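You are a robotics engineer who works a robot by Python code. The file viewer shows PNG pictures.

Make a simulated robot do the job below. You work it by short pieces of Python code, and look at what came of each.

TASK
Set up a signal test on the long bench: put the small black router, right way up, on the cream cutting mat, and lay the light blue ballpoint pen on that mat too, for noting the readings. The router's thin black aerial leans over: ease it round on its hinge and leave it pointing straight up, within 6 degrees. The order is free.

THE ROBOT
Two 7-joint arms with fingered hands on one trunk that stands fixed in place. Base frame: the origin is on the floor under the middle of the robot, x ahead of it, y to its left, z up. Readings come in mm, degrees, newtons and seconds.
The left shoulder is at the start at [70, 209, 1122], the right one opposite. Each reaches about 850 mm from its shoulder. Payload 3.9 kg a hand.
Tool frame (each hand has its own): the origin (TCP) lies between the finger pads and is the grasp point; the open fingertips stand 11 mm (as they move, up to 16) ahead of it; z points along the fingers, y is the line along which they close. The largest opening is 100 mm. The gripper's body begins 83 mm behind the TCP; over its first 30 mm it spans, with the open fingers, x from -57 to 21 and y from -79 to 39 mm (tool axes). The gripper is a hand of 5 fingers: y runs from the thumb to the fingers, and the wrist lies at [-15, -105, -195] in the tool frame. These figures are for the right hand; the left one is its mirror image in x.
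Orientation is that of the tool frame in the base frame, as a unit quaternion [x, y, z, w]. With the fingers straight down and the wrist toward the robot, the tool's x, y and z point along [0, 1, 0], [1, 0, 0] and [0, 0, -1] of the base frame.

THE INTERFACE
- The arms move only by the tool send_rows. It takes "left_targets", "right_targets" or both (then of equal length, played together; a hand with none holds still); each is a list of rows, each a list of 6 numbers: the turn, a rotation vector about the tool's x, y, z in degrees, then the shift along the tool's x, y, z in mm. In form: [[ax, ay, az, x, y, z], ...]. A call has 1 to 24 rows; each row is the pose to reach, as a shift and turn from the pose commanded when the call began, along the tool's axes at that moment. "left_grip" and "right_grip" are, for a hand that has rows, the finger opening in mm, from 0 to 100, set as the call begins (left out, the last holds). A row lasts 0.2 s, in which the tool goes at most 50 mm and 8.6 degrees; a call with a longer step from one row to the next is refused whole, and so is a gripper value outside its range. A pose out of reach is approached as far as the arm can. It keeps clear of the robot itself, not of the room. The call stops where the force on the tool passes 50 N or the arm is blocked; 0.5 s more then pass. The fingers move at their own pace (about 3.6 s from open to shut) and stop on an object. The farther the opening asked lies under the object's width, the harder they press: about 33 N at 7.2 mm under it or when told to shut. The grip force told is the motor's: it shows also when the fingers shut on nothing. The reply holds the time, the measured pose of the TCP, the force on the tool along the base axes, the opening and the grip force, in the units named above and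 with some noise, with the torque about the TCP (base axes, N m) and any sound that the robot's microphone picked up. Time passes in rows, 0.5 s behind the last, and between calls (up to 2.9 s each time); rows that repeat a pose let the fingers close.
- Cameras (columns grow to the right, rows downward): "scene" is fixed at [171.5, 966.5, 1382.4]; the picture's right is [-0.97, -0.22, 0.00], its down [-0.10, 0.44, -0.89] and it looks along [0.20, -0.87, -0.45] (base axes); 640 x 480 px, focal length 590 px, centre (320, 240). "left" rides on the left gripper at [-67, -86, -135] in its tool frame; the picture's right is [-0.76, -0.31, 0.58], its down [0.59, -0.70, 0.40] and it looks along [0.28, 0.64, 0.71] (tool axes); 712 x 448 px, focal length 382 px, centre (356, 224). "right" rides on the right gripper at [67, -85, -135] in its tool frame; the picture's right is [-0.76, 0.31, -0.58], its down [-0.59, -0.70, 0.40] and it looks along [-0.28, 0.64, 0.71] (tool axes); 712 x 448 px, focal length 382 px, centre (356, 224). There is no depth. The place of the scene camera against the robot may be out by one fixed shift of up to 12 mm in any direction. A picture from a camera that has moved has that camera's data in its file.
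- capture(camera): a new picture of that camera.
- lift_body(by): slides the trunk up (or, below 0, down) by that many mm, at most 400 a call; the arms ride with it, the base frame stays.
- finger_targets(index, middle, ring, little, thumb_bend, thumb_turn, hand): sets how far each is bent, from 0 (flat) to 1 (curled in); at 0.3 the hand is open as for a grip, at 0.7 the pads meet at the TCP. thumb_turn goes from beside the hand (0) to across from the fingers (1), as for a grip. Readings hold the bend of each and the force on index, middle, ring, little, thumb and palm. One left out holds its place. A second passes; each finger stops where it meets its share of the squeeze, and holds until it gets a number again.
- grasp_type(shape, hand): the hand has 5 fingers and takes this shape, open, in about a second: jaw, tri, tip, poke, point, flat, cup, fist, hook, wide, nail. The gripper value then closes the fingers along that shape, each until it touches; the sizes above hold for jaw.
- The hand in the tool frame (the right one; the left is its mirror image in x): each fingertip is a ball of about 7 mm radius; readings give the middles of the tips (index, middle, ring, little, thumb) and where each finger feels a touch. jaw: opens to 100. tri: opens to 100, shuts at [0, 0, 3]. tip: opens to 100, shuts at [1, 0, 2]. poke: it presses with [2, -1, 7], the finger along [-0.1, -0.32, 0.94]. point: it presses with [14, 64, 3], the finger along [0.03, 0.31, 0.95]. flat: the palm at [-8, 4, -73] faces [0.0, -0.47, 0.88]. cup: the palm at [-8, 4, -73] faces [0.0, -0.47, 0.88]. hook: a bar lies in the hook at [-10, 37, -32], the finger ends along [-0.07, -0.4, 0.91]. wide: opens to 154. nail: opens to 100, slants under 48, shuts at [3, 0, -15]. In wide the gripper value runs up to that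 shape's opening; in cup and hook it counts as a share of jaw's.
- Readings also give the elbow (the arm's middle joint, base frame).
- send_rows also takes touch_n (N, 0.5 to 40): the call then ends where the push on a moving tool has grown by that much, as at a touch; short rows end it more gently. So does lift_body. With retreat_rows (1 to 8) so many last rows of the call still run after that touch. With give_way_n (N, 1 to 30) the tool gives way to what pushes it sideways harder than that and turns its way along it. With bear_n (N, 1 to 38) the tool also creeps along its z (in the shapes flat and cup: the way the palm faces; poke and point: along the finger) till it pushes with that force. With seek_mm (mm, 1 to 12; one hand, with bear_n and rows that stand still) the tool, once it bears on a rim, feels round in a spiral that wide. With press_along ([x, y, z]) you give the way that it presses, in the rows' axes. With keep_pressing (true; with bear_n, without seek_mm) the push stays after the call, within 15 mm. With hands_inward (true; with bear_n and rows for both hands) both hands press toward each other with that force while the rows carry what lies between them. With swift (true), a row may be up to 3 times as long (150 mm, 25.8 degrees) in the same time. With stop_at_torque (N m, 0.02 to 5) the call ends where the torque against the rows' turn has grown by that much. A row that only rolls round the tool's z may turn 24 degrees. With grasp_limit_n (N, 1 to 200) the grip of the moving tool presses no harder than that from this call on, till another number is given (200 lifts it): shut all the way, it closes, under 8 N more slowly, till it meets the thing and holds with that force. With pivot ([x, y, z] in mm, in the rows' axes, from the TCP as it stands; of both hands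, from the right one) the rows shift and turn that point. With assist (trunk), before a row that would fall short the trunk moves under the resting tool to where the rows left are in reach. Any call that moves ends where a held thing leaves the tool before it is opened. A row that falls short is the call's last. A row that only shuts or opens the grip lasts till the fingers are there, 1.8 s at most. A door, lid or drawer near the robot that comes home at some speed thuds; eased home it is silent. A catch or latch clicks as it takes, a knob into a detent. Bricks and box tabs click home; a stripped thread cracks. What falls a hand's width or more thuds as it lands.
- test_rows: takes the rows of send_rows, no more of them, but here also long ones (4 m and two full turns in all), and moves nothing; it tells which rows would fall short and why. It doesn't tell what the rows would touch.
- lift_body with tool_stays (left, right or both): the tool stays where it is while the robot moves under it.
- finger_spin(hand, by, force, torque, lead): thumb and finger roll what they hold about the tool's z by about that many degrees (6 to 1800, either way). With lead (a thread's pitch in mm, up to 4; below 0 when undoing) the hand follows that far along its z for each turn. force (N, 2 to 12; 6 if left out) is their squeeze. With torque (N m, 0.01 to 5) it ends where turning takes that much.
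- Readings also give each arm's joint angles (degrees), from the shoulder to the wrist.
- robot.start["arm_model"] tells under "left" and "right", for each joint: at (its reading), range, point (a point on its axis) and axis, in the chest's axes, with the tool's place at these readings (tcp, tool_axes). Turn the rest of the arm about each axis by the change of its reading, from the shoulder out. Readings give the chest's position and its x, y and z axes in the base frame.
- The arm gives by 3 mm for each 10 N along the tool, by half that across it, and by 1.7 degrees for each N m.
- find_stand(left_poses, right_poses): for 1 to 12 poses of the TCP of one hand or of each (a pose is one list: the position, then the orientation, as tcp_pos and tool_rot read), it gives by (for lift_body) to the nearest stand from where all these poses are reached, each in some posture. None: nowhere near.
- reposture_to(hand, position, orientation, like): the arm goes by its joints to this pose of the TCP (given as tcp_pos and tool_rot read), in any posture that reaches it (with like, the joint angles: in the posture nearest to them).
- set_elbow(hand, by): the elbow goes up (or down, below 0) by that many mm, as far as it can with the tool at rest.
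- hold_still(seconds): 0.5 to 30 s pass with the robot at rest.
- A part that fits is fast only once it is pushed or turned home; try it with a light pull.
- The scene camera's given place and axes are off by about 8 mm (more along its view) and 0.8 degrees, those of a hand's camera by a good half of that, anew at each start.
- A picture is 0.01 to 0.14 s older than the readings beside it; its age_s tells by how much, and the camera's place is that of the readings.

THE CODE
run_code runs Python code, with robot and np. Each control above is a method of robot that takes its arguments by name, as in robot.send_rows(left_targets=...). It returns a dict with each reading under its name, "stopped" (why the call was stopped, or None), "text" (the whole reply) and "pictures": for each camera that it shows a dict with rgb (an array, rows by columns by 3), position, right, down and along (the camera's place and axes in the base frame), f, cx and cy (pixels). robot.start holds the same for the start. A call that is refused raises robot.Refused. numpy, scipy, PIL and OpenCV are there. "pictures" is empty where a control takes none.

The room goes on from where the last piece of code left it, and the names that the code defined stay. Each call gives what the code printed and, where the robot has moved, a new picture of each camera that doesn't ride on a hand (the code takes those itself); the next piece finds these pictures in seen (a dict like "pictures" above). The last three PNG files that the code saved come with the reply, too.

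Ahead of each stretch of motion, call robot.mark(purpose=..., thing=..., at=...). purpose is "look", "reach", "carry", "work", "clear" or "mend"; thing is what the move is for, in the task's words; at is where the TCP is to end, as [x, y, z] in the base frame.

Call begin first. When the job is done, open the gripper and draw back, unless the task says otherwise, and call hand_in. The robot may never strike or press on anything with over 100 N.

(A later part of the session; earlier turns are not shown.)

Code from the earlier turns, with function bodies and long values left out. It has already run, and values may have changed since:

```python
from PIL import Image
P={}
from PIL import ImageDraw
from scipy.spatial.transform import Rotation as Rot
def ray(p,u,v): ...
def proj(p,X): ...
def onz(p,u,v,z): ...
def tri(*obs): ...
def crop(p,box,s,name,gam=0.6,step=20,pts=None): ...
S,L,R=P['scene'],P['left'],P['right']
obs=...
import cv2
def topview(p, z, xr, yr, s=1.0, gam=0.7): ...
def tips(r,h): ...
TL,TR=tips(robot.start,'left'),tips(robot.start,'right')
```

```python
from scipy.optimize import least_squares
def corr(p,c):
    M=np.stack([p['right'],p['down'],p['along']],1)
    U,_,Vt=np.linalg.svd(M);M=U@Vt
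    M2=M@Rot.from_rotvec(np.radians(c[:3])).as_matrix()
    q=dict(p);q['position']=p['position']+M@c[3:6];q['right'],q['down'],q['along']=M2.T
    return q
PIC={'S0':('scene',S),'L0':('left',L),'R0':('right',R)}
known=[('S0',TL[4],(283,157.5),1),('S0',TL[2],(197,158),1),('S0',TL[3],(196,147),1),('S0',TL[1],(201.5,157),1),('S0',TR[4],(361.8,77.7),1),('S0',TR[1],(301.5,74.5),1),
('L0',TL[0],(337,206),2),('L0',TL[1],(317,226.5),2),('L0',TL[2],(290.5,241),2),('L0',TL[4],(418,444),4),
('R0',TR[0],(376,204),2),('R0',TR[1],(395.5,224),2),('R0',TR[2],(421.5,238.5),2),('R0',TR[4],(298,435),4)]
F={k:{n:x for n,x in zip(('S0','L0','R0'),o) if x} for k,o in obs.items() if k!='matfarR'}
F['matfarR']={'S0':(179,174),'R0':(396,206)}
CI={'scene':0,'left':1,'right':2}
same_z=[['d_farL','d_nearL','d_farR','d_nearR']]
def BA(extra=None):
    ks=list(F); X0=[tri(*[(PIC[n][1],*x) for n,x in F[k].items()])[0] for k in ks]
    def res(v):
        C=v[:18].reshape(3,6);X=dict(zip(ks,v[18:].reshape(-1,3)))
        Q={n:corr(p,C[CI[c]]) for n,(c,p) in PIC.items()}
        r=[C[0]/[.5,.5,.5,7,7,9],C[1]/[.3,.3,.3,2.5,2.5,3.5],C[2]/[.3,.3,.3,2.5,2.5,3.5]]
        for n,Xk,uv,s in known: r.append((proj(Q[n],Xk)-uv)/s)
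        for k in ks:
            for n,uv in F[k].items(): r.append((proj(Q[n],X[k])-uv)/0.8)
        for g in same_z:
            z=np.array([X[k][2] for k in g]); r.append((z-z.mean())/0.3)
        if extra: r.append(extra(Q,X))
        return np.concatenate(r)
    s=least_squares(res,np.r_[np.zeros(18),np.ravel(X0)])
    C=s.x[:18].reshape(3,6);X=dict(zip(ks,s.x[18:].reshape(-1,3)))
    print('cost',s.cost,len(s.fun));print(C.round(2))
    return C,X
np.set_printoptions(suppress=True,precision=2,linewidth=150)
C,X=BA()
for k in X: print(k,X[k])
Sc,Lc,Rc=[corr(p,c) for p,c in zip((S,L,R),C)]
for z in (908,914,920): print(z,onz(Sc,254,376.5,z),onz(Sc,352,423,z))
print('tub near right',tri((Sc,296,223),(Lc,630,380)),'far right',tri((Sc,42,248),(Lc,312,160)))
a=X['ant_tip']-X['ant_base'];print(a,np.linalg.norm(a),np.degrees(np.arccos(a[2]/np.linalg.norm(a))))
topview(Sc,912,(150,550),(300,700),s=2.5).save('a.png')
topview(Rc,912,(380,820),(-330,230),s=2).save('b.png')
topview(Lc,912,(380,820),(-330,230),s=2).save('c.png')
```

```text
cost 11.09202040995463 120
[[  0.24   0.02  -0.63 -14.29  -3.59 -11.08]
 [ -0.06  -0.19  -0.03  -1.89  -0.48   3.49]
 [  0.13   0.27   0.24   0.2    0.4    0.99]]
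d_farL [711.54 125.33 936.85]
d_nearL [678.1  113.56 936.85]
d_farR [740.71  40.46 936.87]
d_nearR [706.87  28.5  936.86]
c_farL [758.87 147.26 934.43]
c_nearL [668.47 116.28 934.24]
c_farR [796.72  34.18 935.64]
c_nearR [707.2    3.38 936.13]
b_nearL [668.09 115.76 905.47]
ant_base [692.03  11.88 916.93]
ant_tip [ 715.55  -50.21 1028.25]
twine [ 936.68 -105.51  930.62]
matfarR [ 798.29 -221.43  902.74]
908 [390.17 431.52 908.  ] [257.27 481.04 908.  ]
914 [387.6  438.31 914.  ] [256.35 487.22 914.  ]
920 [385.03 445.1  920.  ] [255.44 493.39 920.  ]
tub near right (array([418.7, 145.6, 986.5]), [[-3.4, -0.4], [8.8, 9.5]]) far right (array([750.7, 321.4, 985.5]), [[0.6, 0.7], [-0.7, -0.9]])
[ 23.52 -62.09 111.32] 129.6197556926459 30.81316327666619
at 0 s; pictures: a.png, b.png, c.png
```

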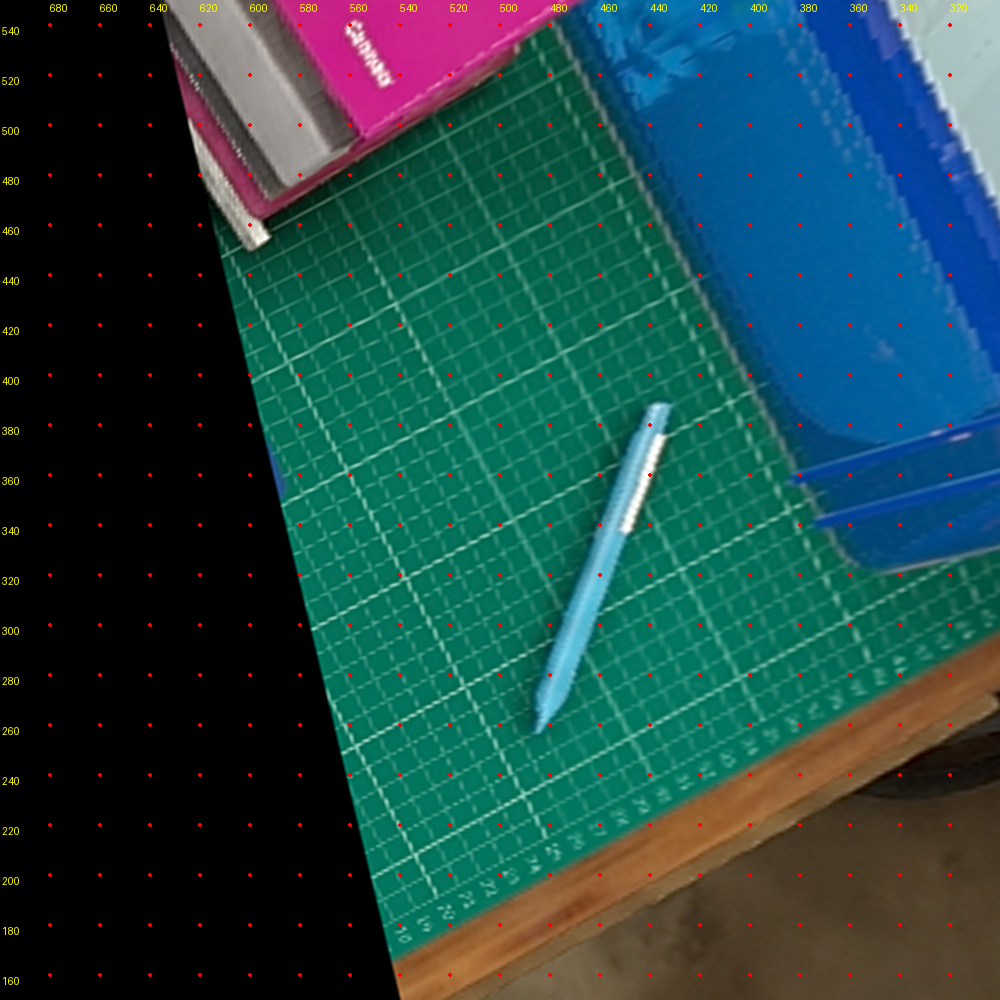

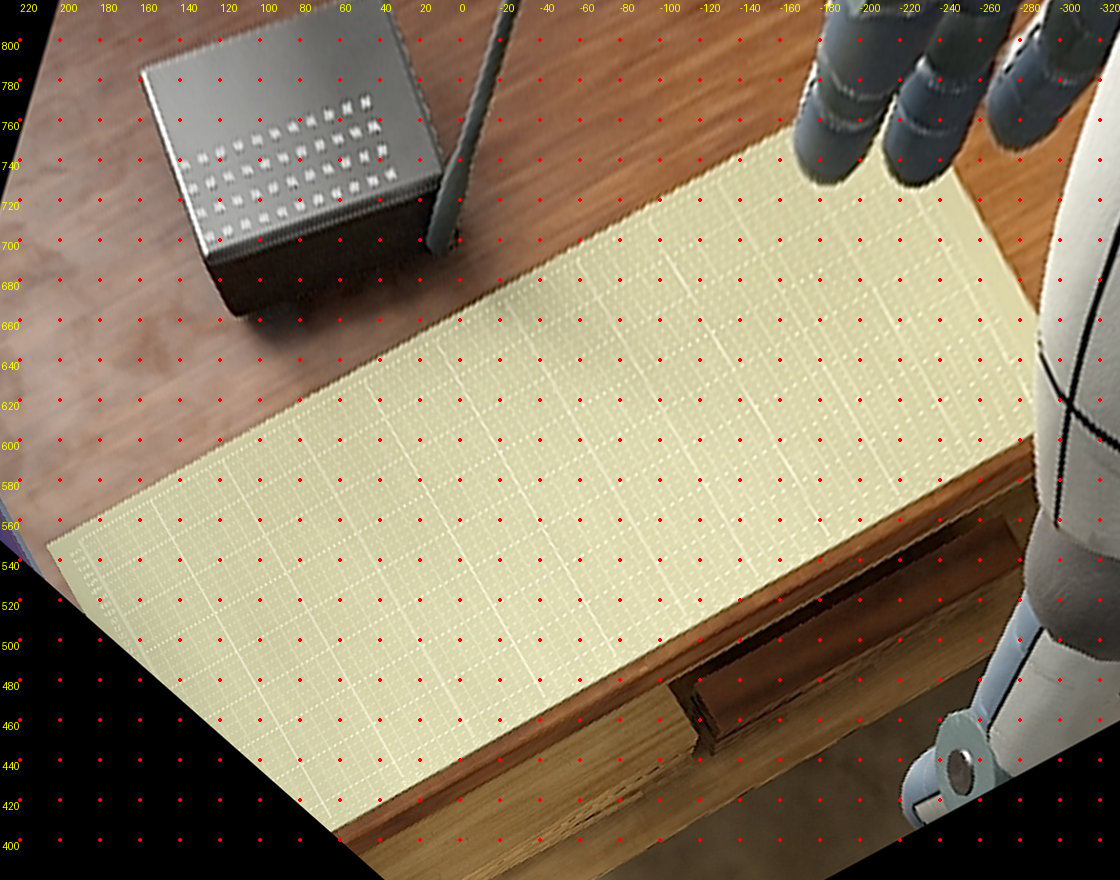

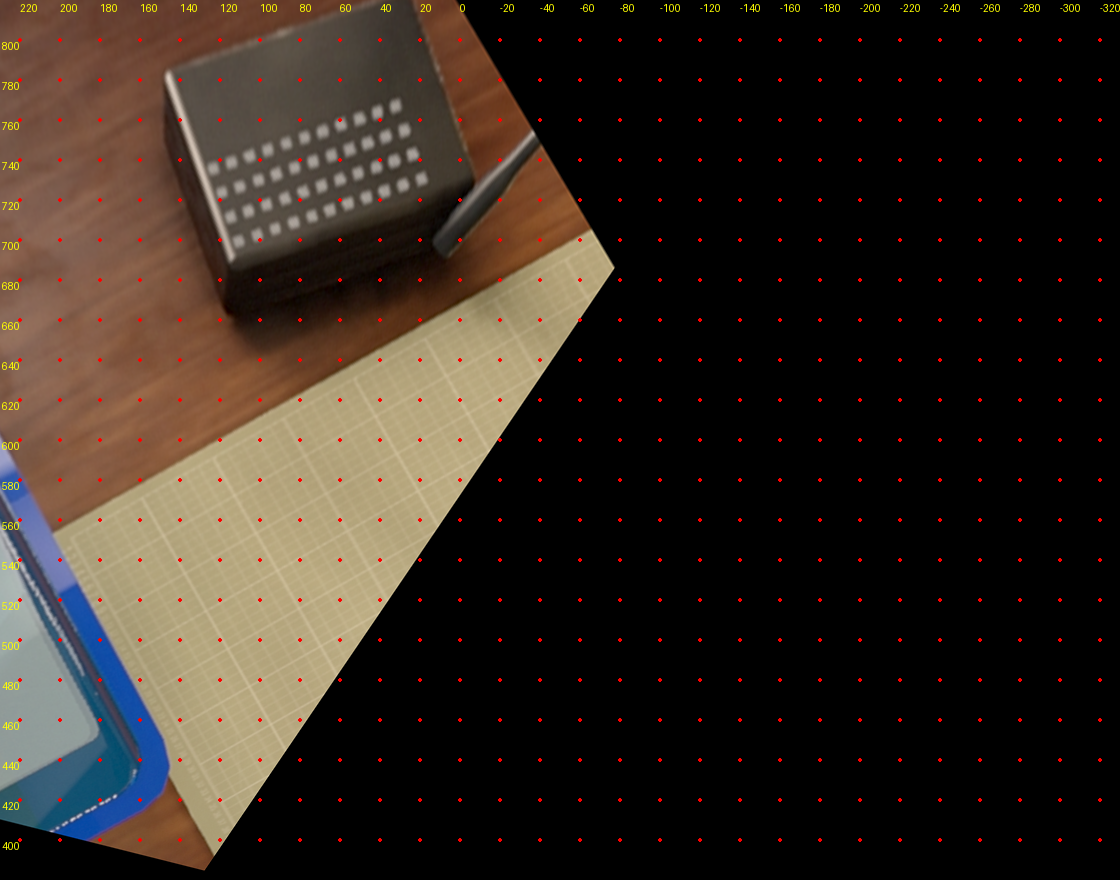

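```python
from scipy.spatial.transform import Slerp
from scipy.interpolate import PchipInterpolator
def down(yaw,pitch=0,roll=0):
    # yaw: heading of tool y ; pitch>0: fingers point forward
    B=np.array([[0,1,0],[1,0,0],[0,0,-1.]]).T
    return Rot.from_euler('z',yaw,degrees=True)*Rot.from_euler('x',roll,degrees=True)*Rot.from_euler('y',-pitch,degrees=True)*Rot.from_matrix(B)
last=robot.start
def now():
    return robot.capture(camera='scene')
def pose(h,r=None):
    r=r or last
    return np.array(r[h+'_tcp_pos'],float),Rot.from_quat(r[h+'_tool_rot'])
def path(p0,R0,wps,step=38,astep=6.5,nmin=2,ease=True):
    Ps=np.array([p0]+[w[0] for w in wps],float); Rs=[R0]+[w[1] for w in wps]
    RV=np.array([np.degrees((R0.inv()*r).as_rotvec()) for r in Rs])
    d=np.maximum(np.linalg.norm(np.diff(Ps,axis=0),axis=1)/step,np.linalg.norm(np.diff(RV,axis=0),axis=1)/astep)+1e-6
    t=np.r_[0,np.cumsum(d)]; f=PchipInterpolator(t,np.c_[RV,Ps])
    tt=np.linspace(0,t[-1],400);Q=f(tt)
    dd=np.maximum(np.linalg.norm(np.diff(Q[:,3:],axis=0),axis=1)/step,np.linalg.norm(np.diff(Q[:,:3],axis=0),axis=1)/astep)+1e-9
    s=np.r_[0,np.cumsum(dd)]
    n=max(nmin,int(np.ceil(s[-1]+(1.5 if ease else 0))))
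    w=np.ones(n)
    if ease and n>=4: w[0]=w[-1]=.45;w[1]=w[-2]=.8
    q=f(np.interp(np.cumsum(w)/w.sum()*s[-1],s,tt))
    return [list(map(float,np.r_[x[:3],R0.inv().apply(x[3:]-p0)])) for x in q]
def show(r,h):
    print('t',r['t'],'stopped',r['stopped'])
    for k in ['tcp_pos','tool_rot','wrist_force','torque','finger_gap','grip_force','finger forces','fingertips','joint angles','elbow']: print(' ',k,r.get(h+'_'+k))
    print('  chest',r.get('chest position'),[ (k,v) for k,v in r.items() if 'sound' in k or 'touch' in k])
def go(h,wps,grip=None,step=38,astep=6.5,nmin=2,hold=0,ease=True,**kw):
    global last
    rows=path(*pose(h),wps,step,astep,nmin,ease); rows+= [rows[-1]]*hold
    a={h+'_targets':rows}
    if grip is not None:a[h+'_grip']=grip
    last=robot.send_rows(**a,**kw); print(len(rows),'rows'); show(last,h); return last
def test(h,wps,step=80,astep=15):
    rows=path(*pose(h),wps,step,astep,ease=False)
    r=robot.test_rows(**{h+'_targets':rows}); print(len(rows),r['text'])
print(now().keys())
test('left',[((335,440,1080),down(66)),((323,458,1010),down(69.5)),((323,458,905),down(69.5)),((323,458,1050),down(69.5)),((500,100,1050),down(29)),((510,70,910),down(29))])
test('right',[((725,72,1040),down(18.8)),((733,75,918),down(18.8)),((725,72,970),down(18.8)),((610,-90,960),down(29)),((610,-90,920),down(29))])
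print('tub rim',[onz(Sc,u,v,987).round() for u,v in [(331,295),(322,303),(20,340),(296,223),(288,221),(42,248)]])
print('mat',[onz(Rc,u,v,904).round() for u,v in [(18.5,58),(0,250),(386,322),(396,206),(401,290)]])
```

```text
dict_keys(['stopped', 'text', 'taken', 'pictures'])
15 every row is in reach
left fingertips at the last pose, as now bent (base frame): [[561.0, 91.0, 909.0], [554.0, 106.0, 905.0], [547.0, 122.0, 909.0], [536.0, 133.0, 930.0], [459.0, 41.0, 906.0]]
11 every row is in reach
right fingertips at the last pose, as now bent (base frame): [[655.0, -58.0, 920.0], [665.0, -72.0, 916.0], [674.0, -87.0, 920.0], [677.0, -102.0, 941.0], [559.0, -118.0, 917.0]]
tub rim [array([312., 346., 987.]), array([319., 367., 987.]), array([633., 524., 987.]), array([413., 147., 987.]), array([427., 142., 987.]), array([751., 322., 987.])]
mat [array([552., 212., 904.]), array([406.,  67., 904.]), array([ 607., -289.,  904.]), array([ 797., -221.,  904.]), array([ 668., -291.,  904.])]
at 0 s; pictures: scene
```

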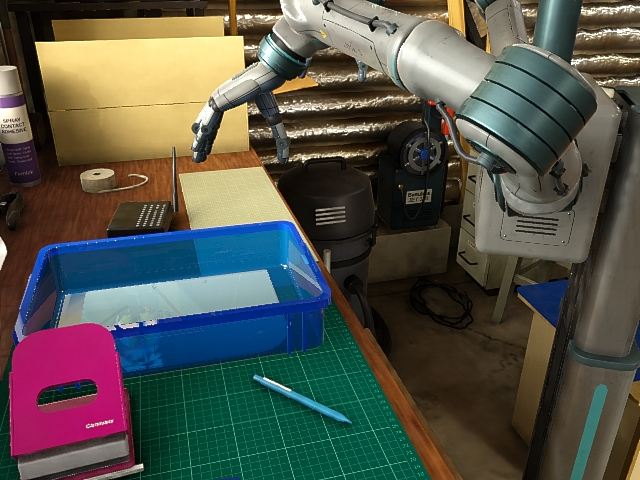

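```python
robot.mark(purpose='reach',thing='light blue ballpoint pen',at=[323,458,905])
last=robot.grasp_type(shape='nail',hand='left')
r=go('left',[((345,430,1085),down(62)),((323,458,985),down(69.5))],grip=24)
print(r['text'])
def cap(c): return robot.capture(camera=c)['pictures'][c]
S1,L1=cap('scene'),cap('left');T1=tips(r,'left')
pen=[onz(Sc,254,376.5,910),onz(Sc,352,423,910)]
crop(corr(S1,C[0]),(140,150,460,450),4,'a.png',gam=.7,pts=list(T1)+pen)
crop(corr(L1,C[1]),(0,0,712,448),2,'b.png',gam=.7,step=50,pts=list(T1)+pen)
```

```text
13 rows
t 4.4 stopped None
  tcp_pos [323.8, 459.3, 983.3]
  tool_rot [0.181, 0.983, 0.001, -0.002]
  wrist_force [0.2, 0.0, 0.7]
  torque [-0.01, -0.02, -0.02]
  finger_gap 24.6
  grip_force 0.1
  finger forces [0.0, 0.1, 0.0, 0.1, 0.0, 0.1]
  fingertips [[-2.8, 19.3, -14.4], [8.1, -12.2, -32.7], [24.0, -16.7, -40.5], [33.3, -15.6, -48.8], [-4.0, -19.8, -14.4]]
  joint angles [107.4, 118.1, 88.5, 142.3, 9.4, 132.0, -144.2]
  elbow [-34.7, 477.6, 1091.0]
  chest [0.2, -0.6, 1123.4] []
t: 4.4
left_tcp_pos: [323.8, 459.3, 983.3]
left_tool_rot: [0.181, 0.983, 0.001, -0.002]
left_wrist_force: [0.2, 0.0, 0.7]
left_torque: [-0.01, -0.02, -0.02]
left_finger_gap: 24.6
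left_grip_force: 0.1
left_shape: nail
left_bend: [0.71, 0.91, 0.94, 0.96, 0.48, 1.0]
left_finger forces: [0.0, 0.1, 0.0, 0.1, 0.0, 0.1]
left_fingertips: [[-2.8, 19.3, -14.4], [8.1, -12.2, -32.7], [24.0, -16.7, -40.5], [33.3, -15.6, -48.8], [-4.0, -19.8, -14.4]]
left_joint angles: [107.4, 118.1, 88.5, 142.3, 9.4, 132.0, -144.2]
left_elbow: [-34.7, 477.6, 1091.0]
right_tcp_pos: [416.0, -119.0, 1171.7]
right_tool_rot: [0.661, 0.75, -0.001, 0.0]
right_wrist_force: [-0.7, -0.4, 0.5]
right_torque: [0.03, -0.01, 0.01]
right_finger_gap: 99.9
right_grip_force: 0.1
right_shape: jaw
right_bend: [0.3, 0.3, 0.3, 0.3, 0.3, 0.98]
right_finger forces: [0.0, 0.0, 0.0, 0.1, 0.0, 0.1]
right_fingertips: [[5.7, 55.5, 0.4], [-11.2, 56.3, 4.0], [-28.1, 57.2, 0.8], [-42.9, 52.9, -21.2], [0.3, -58.3, 3.1]]
right_joint angles: [169.6, 52.2, 53.3, 123.7, -42.1, -86.1, 79.4]
right_elbow: [125.6, -422.2, 1312.2]
left joints allow a turn about the tool's z of: [40.0, -30.0]
trunk travel left (down, up): [-763.0, 77.0]
chest position: [0.2, -0.6, 1123.4]
chest axes: [[1.0, 0.0, -0.0001], [0.0, 1.0, -0.0001], [0.0001, 0.0001, 1.0]]
at 4 s; pictures: scene, a.png, b.png
```

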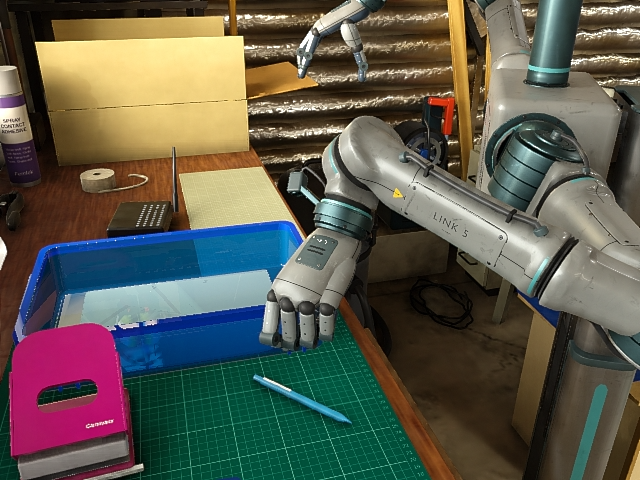

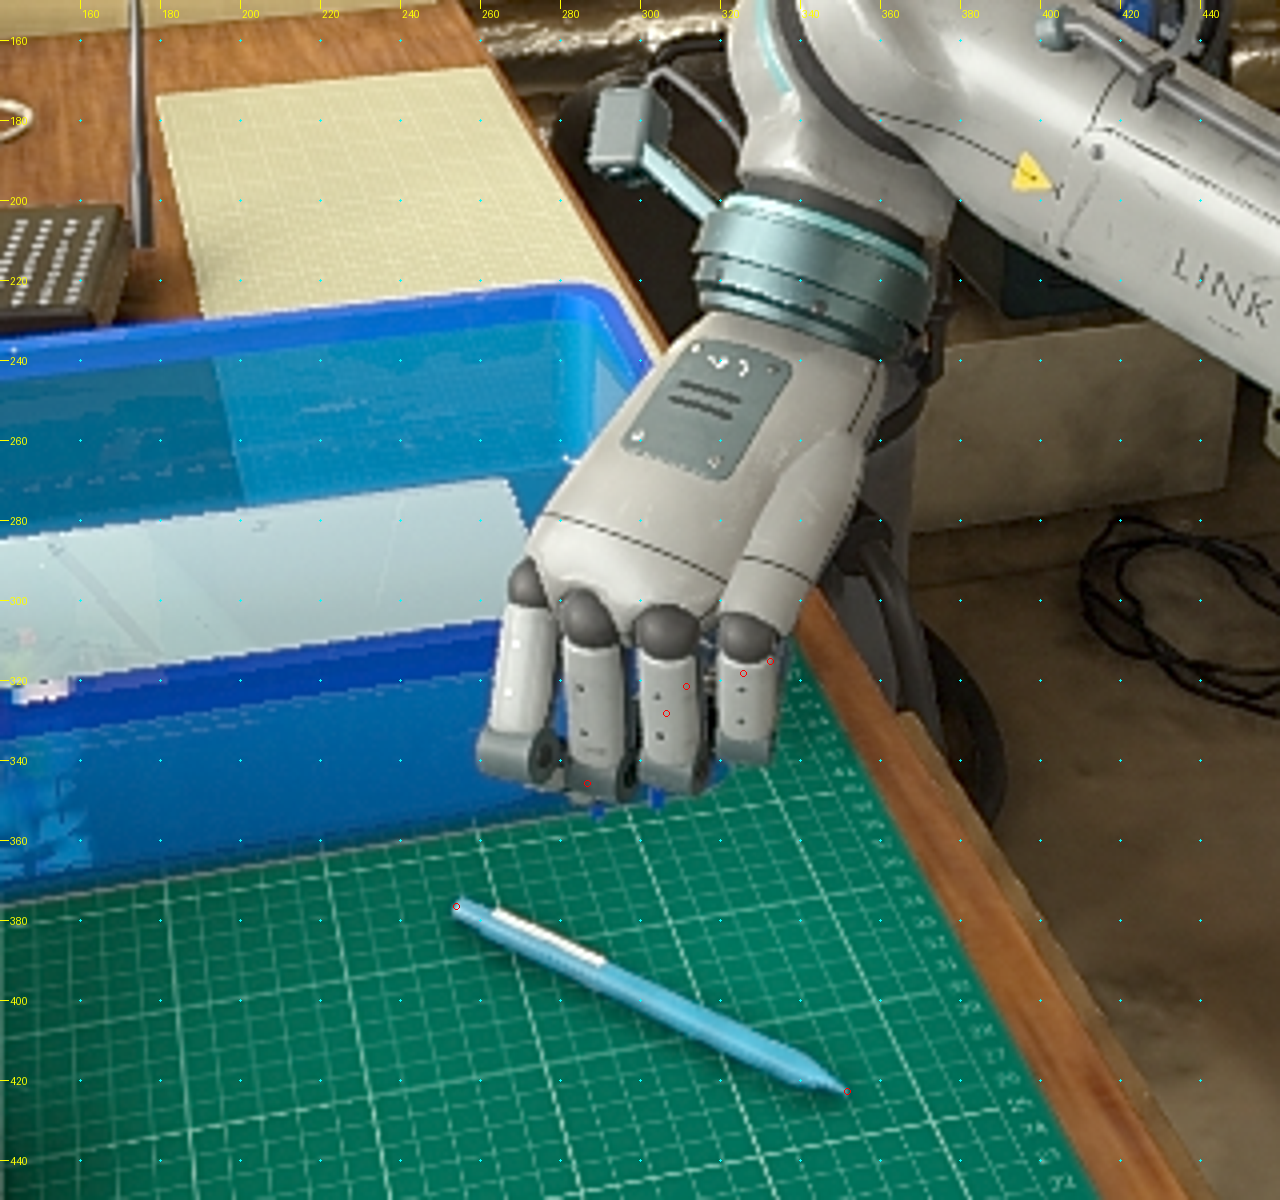

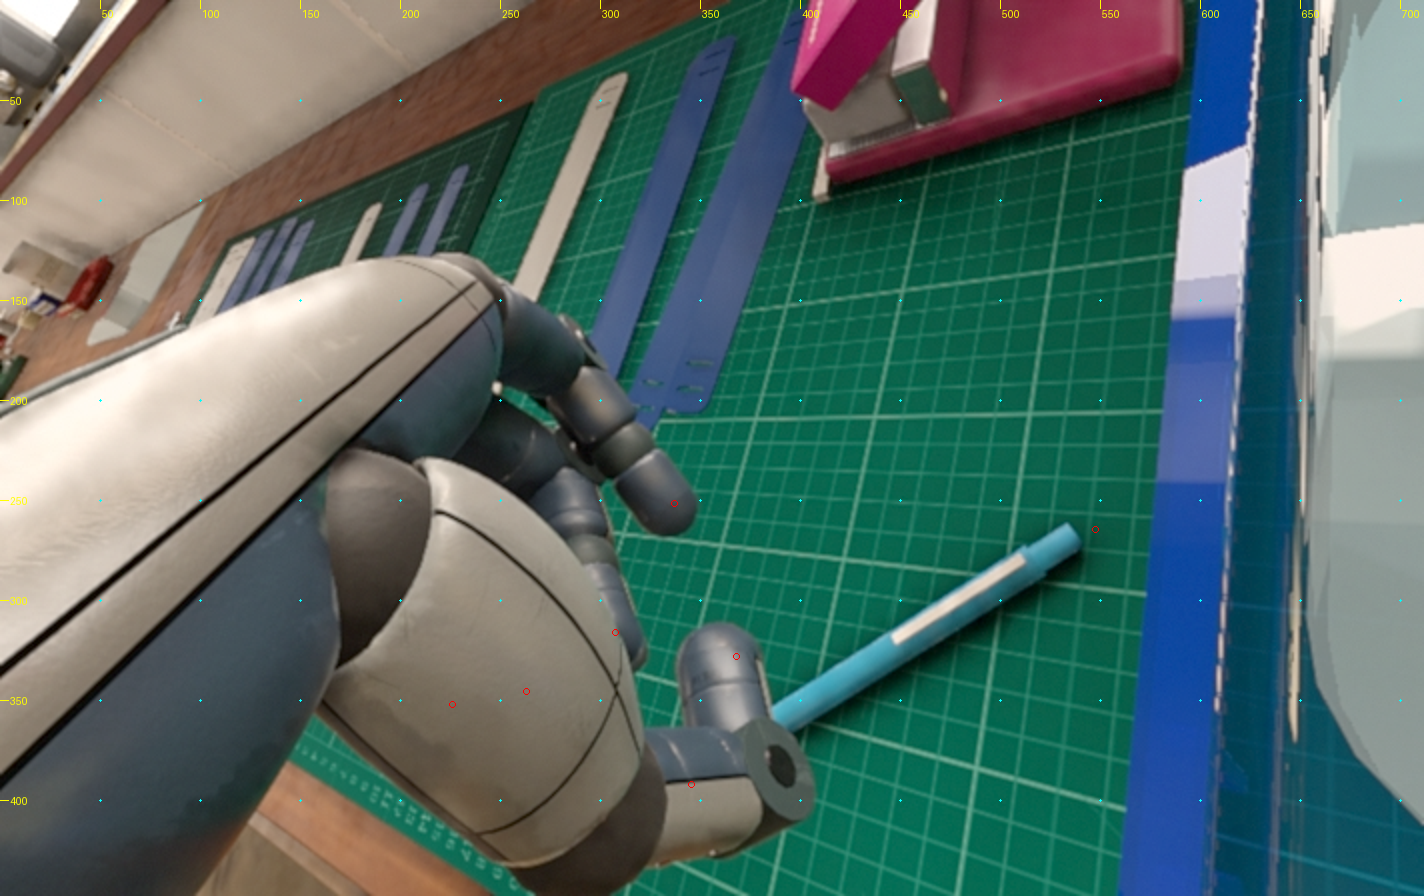

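```python
crop(S,(170,340,390,480),6,'a.png',step=10,gam=.8)
crop(L1,(340,110,590,430),4,'b.png',gam=.8)
a=topview(Sc,904,(240,500),(340,620),s=2.5);b=topview(corr(L1,C[1]),904,(240,500),(340,620),s=2.5)
im=Image.new('RGB',(a.width*2,a.height));im.paste(a,(0,0));im.paste(b,(a.width,0));im.save('c.png')
```

```text
at 4 s; pictures: a.png, b.png, c.png
```

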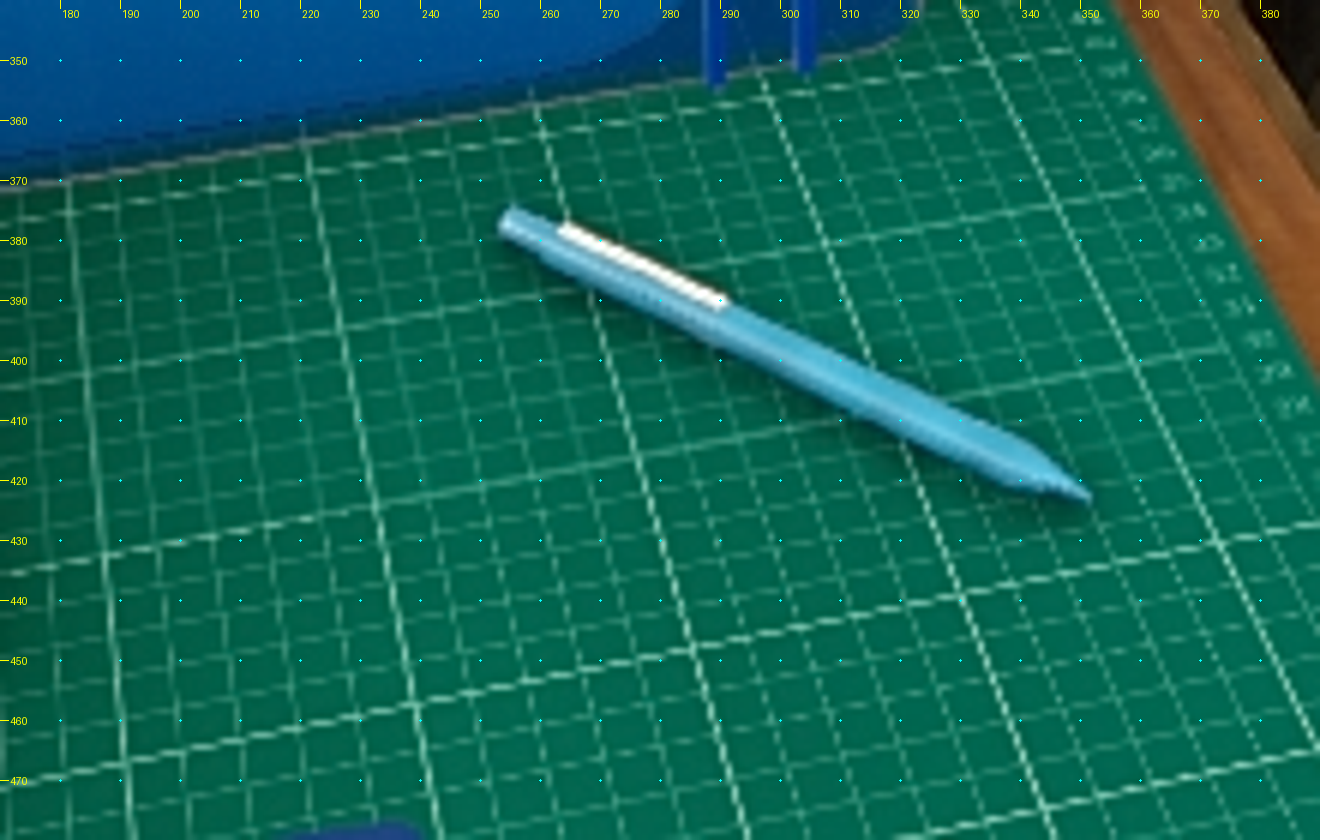

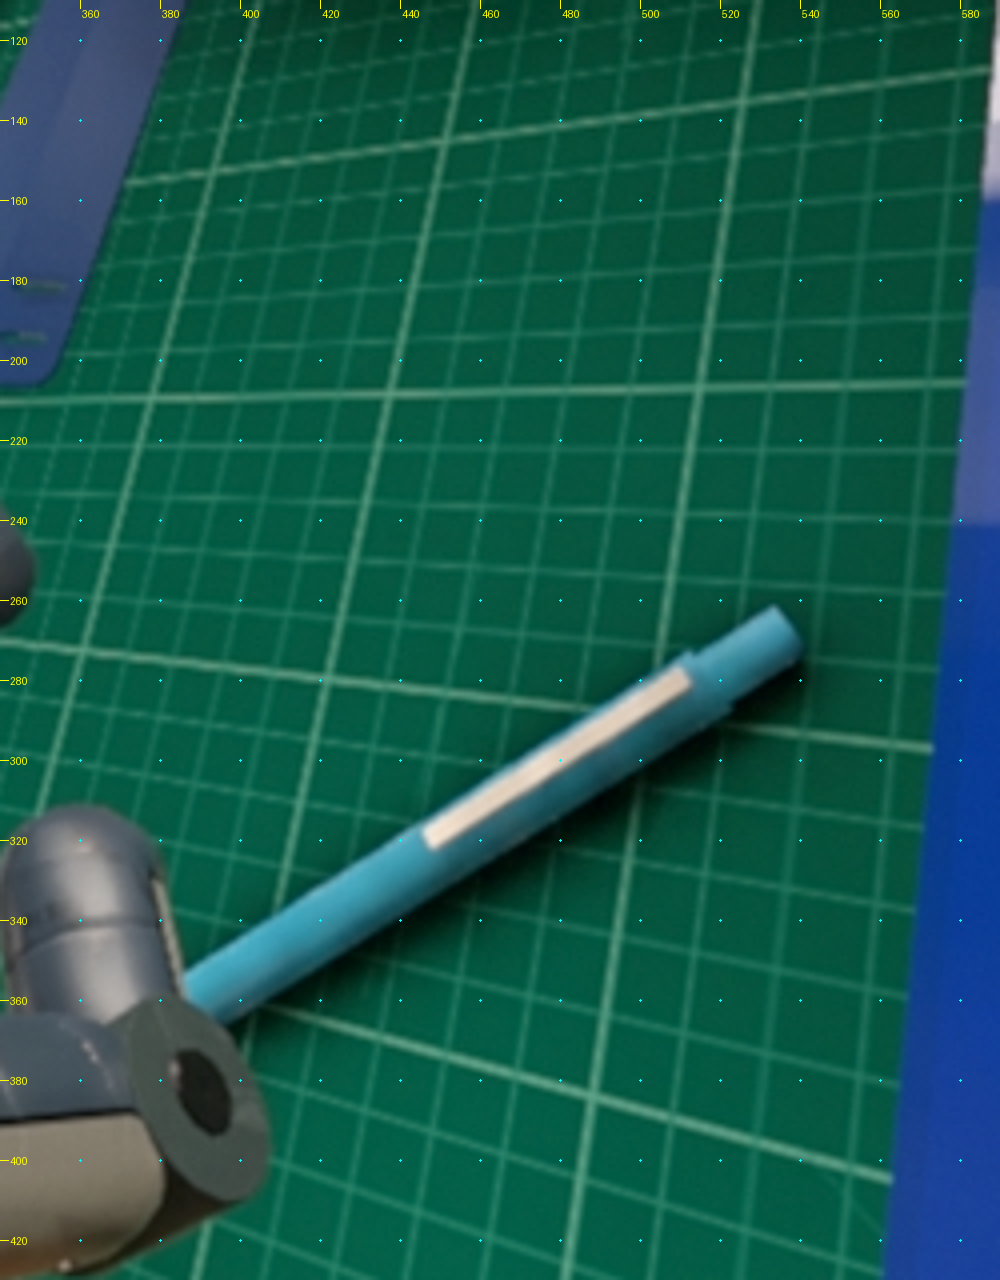

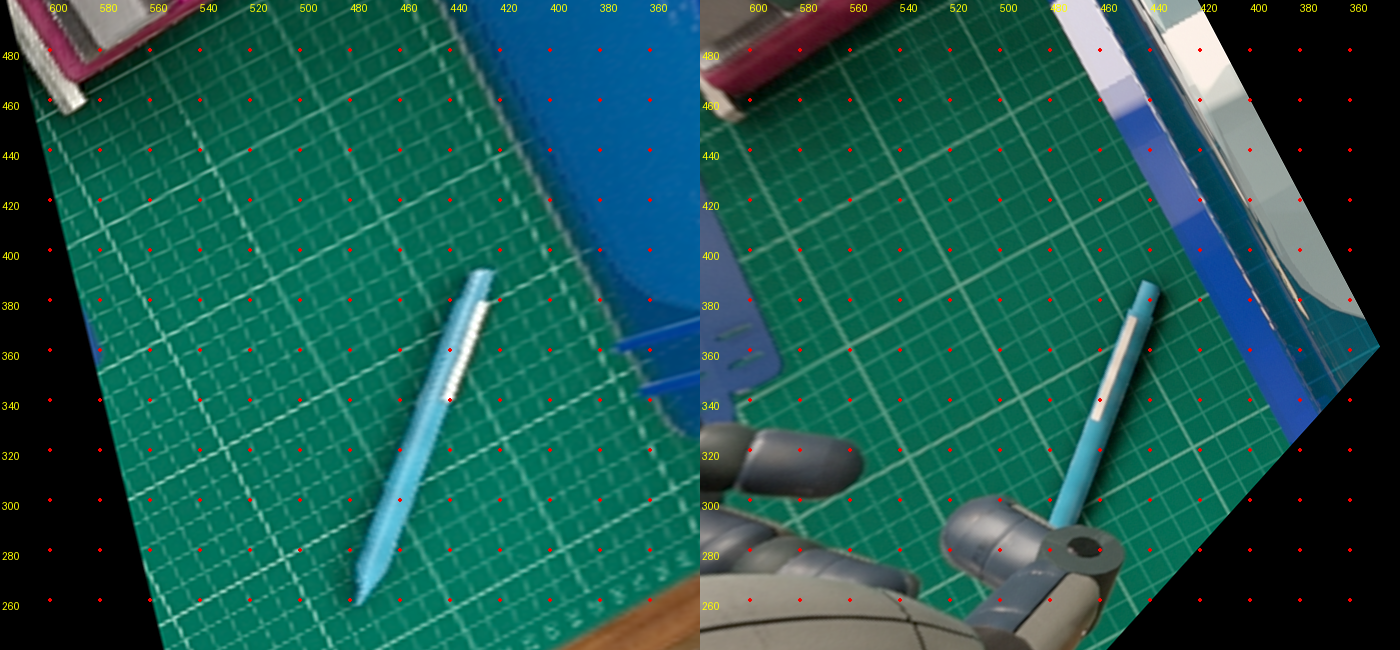

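```python
PIC['L1']=('left',L1)
G={'g1':((226.7,394.8),(514.5,207)),'g2':((232.8,424.5),(437.7,208.7)),'g3':((239.3,457.5),(378,210)),
'g4':((184.3,402.3),(525.7,135)),'g5':((187.5,433),(451.3,145.5)),'g6':((191,467),(393,153.3)),
'g7':((276.3,416.2),(421.5,279.5)),'g8':((285.5,448.3),(360.5,273)),'g9':((308,380.5),(488.3,384.5))}
for k,v in G.items():F[k]={'S0':v[0],'L1':v[1]}
same_z.append(list(G))
F['pen_end']={'S0':(254.3,376.5),'L1':(537,266.5)}
F['clip1']={'S0':(263.7,378),'L1':(511.5,279)}
F['clip2']={'S0':(291,390.7),'L1':(447,320)}
C,X=BA()
for k in X: print(k,X[k])
Sc=corr(S,C[0]);L1c=corr(L1,C[1]);zp=X['pen_end'][2]
tip=onz(Sc,352,423,zp);print(tip,onz(L1c,400,354.5,zp),onz(L1c,430,335.5,zp))
d=X['pen_end']-tip;print(np.degrees(np.arctan2(d[1],d[0]))+90,np.linalg.norm(d),(tip+X['pen_end'])/2)
print('rim',[onz(L1c,u,v,988) for u,v in [(582,200),(563,400),(560,447)]])
```

```text
cost 12.440192822634497 177
[[  0.21  -0.14  -0.74 -11.    -3.77 -13.99]
 [ -0.1   -0.19  -0.07  -1.83  -0.73   3.71]
 [  0.11   0.33   0.21   0.05   0.39   1.12]]
d_farL [712.57 125.38 935.84]
d_nearL [679.04 113.56 935.85]
d_farR [741.95  40.34 935.86]
d_nearR [708.02  28.32 935.85]
c_farL [760.14 147.41 933.28]
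c_nearL [669.33 116.28 933.29]
c_farR [798.35  34.05 934.44]
c_nearR [708.36   3.14 935.14]
b_nearL [669.04 115.74 904.4 ]
ant_base [693.13  11.65 915.9 ]
ant_tip [ 716.82  -50.45 1027.5 ]
twine [ 939.62 -106.12  929.07]
matfarR [ 800.64 -222.55  901.17]
g1 [409.87 470.61 906.36]
g2 [385.6  514.53 906.33]
g3 [361.56 558.14 906.37]
g4 [453.98 494.48 906.35]
g5 [429.42 538.6  906.32]
g6 [405.36 582.17 906.39]
g7 [341.64 491.   906.4 ]
g8 [317.53 534.52 906.4 ]
g9 [321.71 422.18 906.37]
pen_end [385.72 437.13 911.83]
clip1 [372.49 441.85 916.16]
clip2 [333.87 456.13 916.43]
[254.43 485.89 911.83] [299.68 468.42 911.83] [320.23 460.79 911.83]
69.62479688418341 140.05669640698562 [320.08 461.51 911.83]
rim [array([400.74, 409.7 , 988.  ]), array([345.99, 379.97, 988.  ]), array([335.68, 373.97, 988.  ])]
at 4 s; pictures: none, as the robot has not moved
```

```python
robot.mark(purpose='reach',thing='light blue ballpoint pen',at=[318,462,899])
r=go('left',[((318,462,905),down(69.6))],step=25)
L2=cap('left')
crop(corr(L2,C[1]),(250,100,650,448),3,'b.png',gam=.7,step=50,pts=list(tips(r,'left'))+[X['pen_end'],X['clip1'],X['clip2']])
print(tips(r,'left'))
```

```text
5 rows
t 5.9 stopped None
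  tcp_pos [319.5, 460.0, 906.3]
  tool_rot [0.176, 0.984, -0.003, 0.0]
  wrist_force [-0.5, 0.2, -0.3]
  torque [0.01, -0.01, 0.0]
  finger_gap 24.6
  grip_force 0.1
  finger forces [0.1, 0.1, 0.0, 0.0, 0.0, 0.1]
  fingertips [[-2.8, 19.3, -14.4], [8.1, -12.2, -32.7], [24.0, -16.7, -40.5], [33.3, -15.6, -48.8], [-4.0, -19.8, -14.4]]
  joint angles [107.0, 122.8, 71.9, 143.7, 5.6, 116.9, -130.8]
  elbow [-55.2, 463.2, 1074.6]
  chest [0.1, -0.7, 1123.4] []
[[328.83 477.22 920.59]
 [307.71 451.56 939.06]
 [291.24 452.89 946.87]
 [282.91 457.2  955.16]
 [316.4  440.13 920.82]]
at 6 s; pictures: scene, b.png
```

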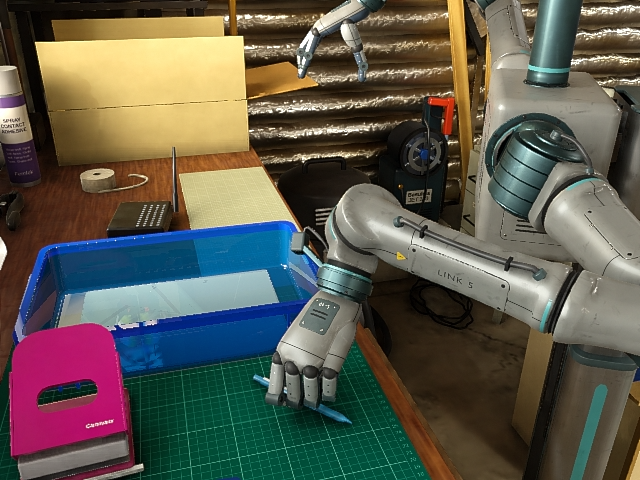

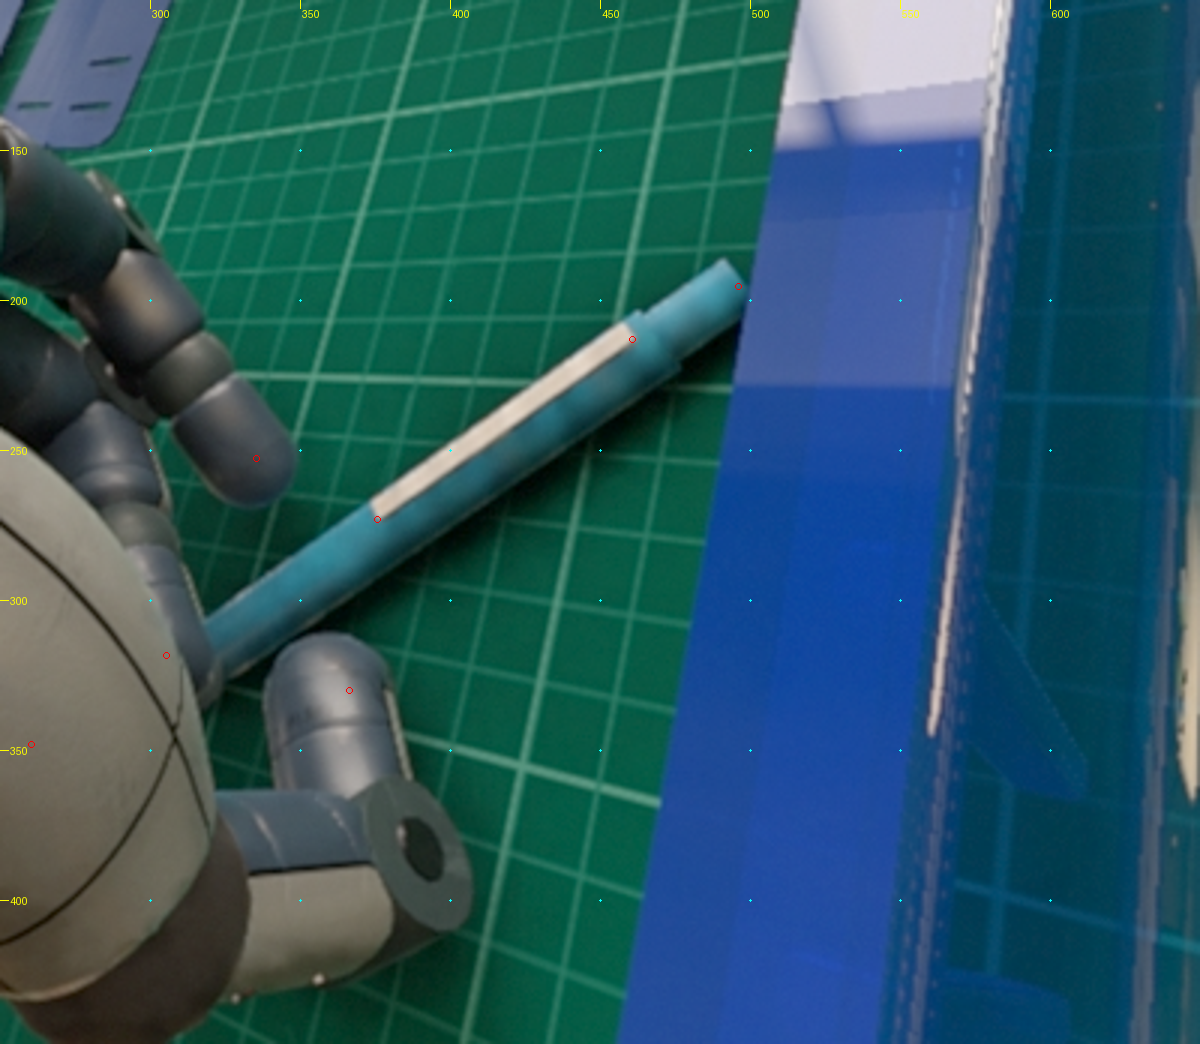

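```python
last=r=robot.send_rows(left_targets=[[0,0,0,0,1.5,3]]+[[0,0,0,0,1.5,4]]*3,bear_n=3);show(r,'left');print(r['text'][:300])
```

```text
t 7.0 stopped None
  tcp_pos [319.3, 461.4, 899.3]
  tool_rot [0.175, 0.984, -0.001, 0.001]
  wrist_force [-0.3, 0.0, 4.0]
  torque [0.05, -0.03, 0.01]
  finger_gap 24.8
  grip_force 0.0
  finger forces [3.5, 0.0, 0.0, 0.1, 0.1, 0.0]
  fingertips [[-2.5, 20.3, -15.0], [8.1, -12.2, -32.7], [24.0, -16.7, -40.5], [33.3, -15.6, -48.8], [-4.0, -19.8, -14.4]]
  joint angles [107.0, 122.8, 70.5, 143.3, 5.2, 115.5, -129.8]
  elbow [-54.6, 464.5, 1074.8]
  chest [-0.2, -0.9, 1123.5] [('left_touch', [[-5.8, 17.1, -5.4], None, None, None, None])]
t: 7.0
left_tcp_pos: [319.3, 461.4, 899.3]
left_tool_rot: [0.175, 0.984, -0.001, 0.001]
left_wrist_force: [-0.3, 0.0, 4.0]
left_mean force: [0.04, 0.43, 2.81]
left_torque: [0.05, -0.03, 0.01]
left_finger_gap: 24.8
left_grip_force: 0.0
left_shape: nail
left_bend: [0.72, 0.91, 0.94, 0.96, 0.48, 1.0]
l
at 7 s; pictures: scene
```

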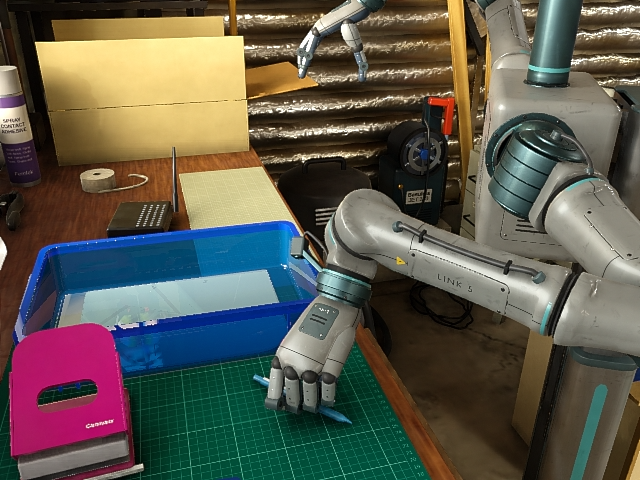

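```python
last=r=robot.send_rows(left_targets=[[0,0,0,0,0,0]],left_grip=0,grasp_limit_n=5,bear_n=3);show(r,'left')
L2=cap('left')
crop(corr(L2,C[1]),(250,100,650,448),3,'b.png',gam=.7,step=50,pts=list(tips(r,'left'))+[X['pen_end'],X['clip1'],X['clip2']])
```

```text
t 9.3 stopped None
  tcp_pos [320.6, 460.5, 898.3]
  tool_rot [0.175, 0.984, 0.0, 0.002]
  wrist_force [-1.5, -1.5, 4.0]
  torque [-0.08, 0.02, -0.04]
  finger_gap 2.8
  grip_force 5.0
  finger forces [7.6, 0.1, 0.0, 0.0, 8.3, 0.1]
  fingertips [[-4.9, 6.6, -16.1], [8.4, -16.3, -43.5], [23.0, -18.6, -49.5], [32.0, -17.9, -58.7], [-3.1, -13.7, -15.1]]
  joint angles [106.9, 122.9, 70.3, 143.5, 5.0, 115.2, -129.4]
  elbow [-56.5, 466.5, 1076.9]
  chest [-0.2, -0.9, 1123.5] [('left_touch', [[-4.9, 2.3, -16.2], None, None, None, [-2.1, -7.0, -13.1]])]
at 9 s; pictures: scene, b.png
```

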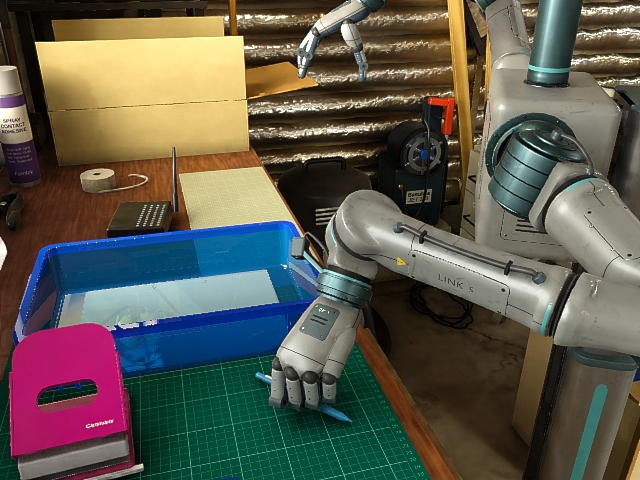

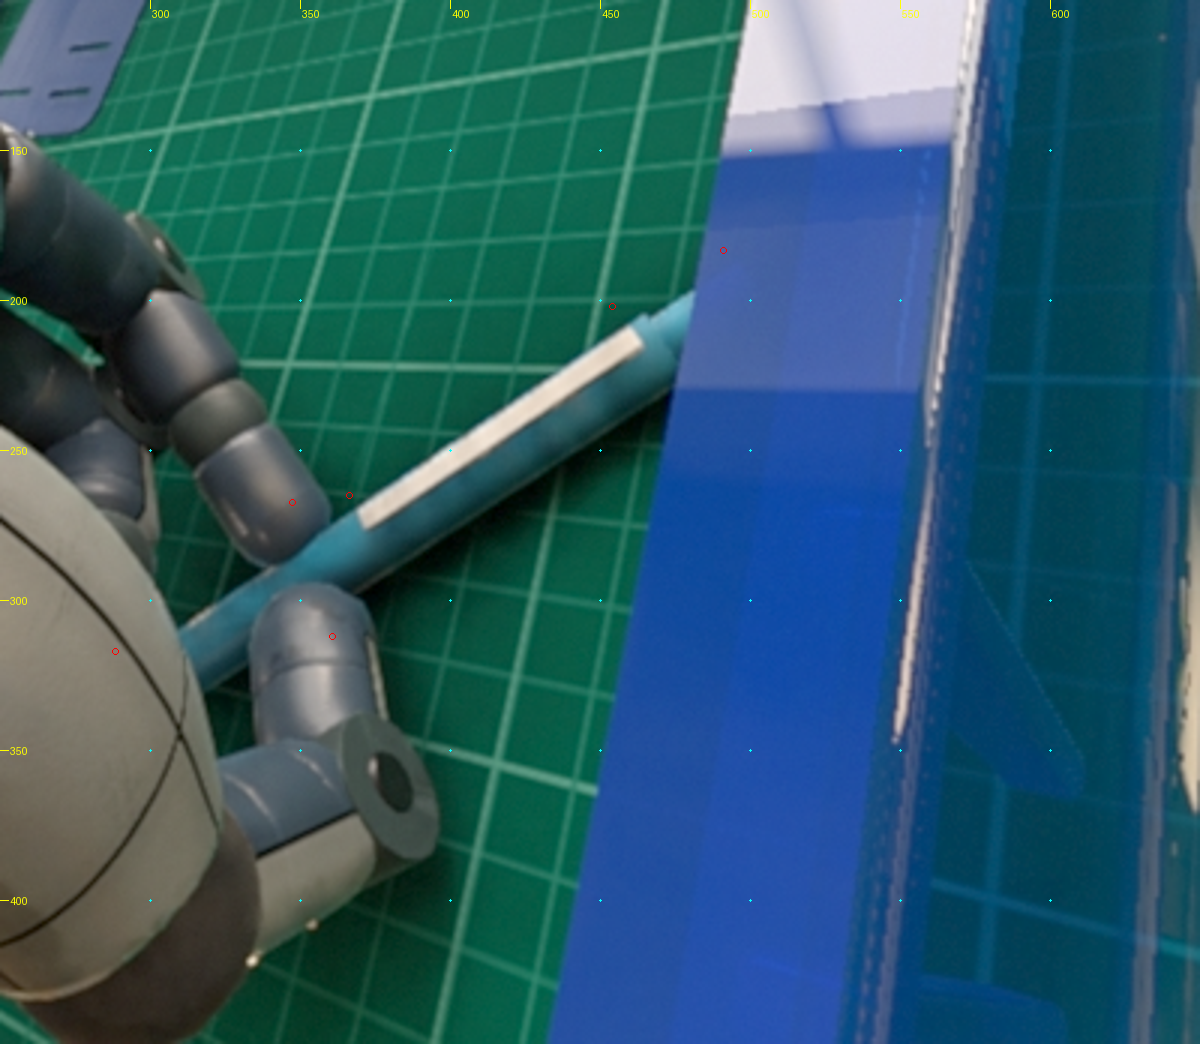

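```python
robot.mark(purpose='carry',thing='light blue ballpoint pen',at=[521,45,898])
last=r=robot.send_rows(left_targets=[[0,0,0,0,0,-z] for z in (8,16,26,44,68,92,108)]);show(r,'left')
L2=cap('left')
crop(corr(L2,C[1]),(250,100,650,448),3,'b.png',gam=.7,step=50)
test('left',[((355,385,1035),down(62)),((490,105,1020),down(32)),((521,45,915),down(29.3))])
```

```text
t 11.2 stopped None
  tcp_pos [317.9, 460.8, 1005.7]
  tool_rot [0.176, 0.984, -0.001, 0.002]
  wrist_force [-0.4, 1.0, -0.5]
  torque [0.0, 0.0, -0.02]
  finger_gap 2.6
  grip_force 5.0
  finger forces [6.3, 0.1, 0.1, 0.0, 6.3, 0.0]
  fingertips [[-4.8, 6.8, -15.8], [6.9, -15.7, -46.8], [23.0, -17.7, -53.2], [31.5, -17.0, -60.0], [-3.1, -13.7, -15.1]]
  joint angles [105.5, 118.1, 94.9, 141.8, 11.5, 134.9, -147.0]
  elbow [-37.2, 476.6, 1096.9]
  chest [0.1, -0.8, 1123.4] [('left_touch', [[-4.9, 1.1, -16.0], None, None, None, [-2.8, -7.7, -14.3]])]
7 every row is in reach
left fingertips at the last pose, as now bent (base frame): [[533.0, 45.0, 931.0], [507.0, 46.0, 962.0], [497.0, 57.0, 968.0], [493.0, 66.0, 975.0], [514.0, 37.0, 930.0]]
at 11 s; pictures: scene, b.png
```

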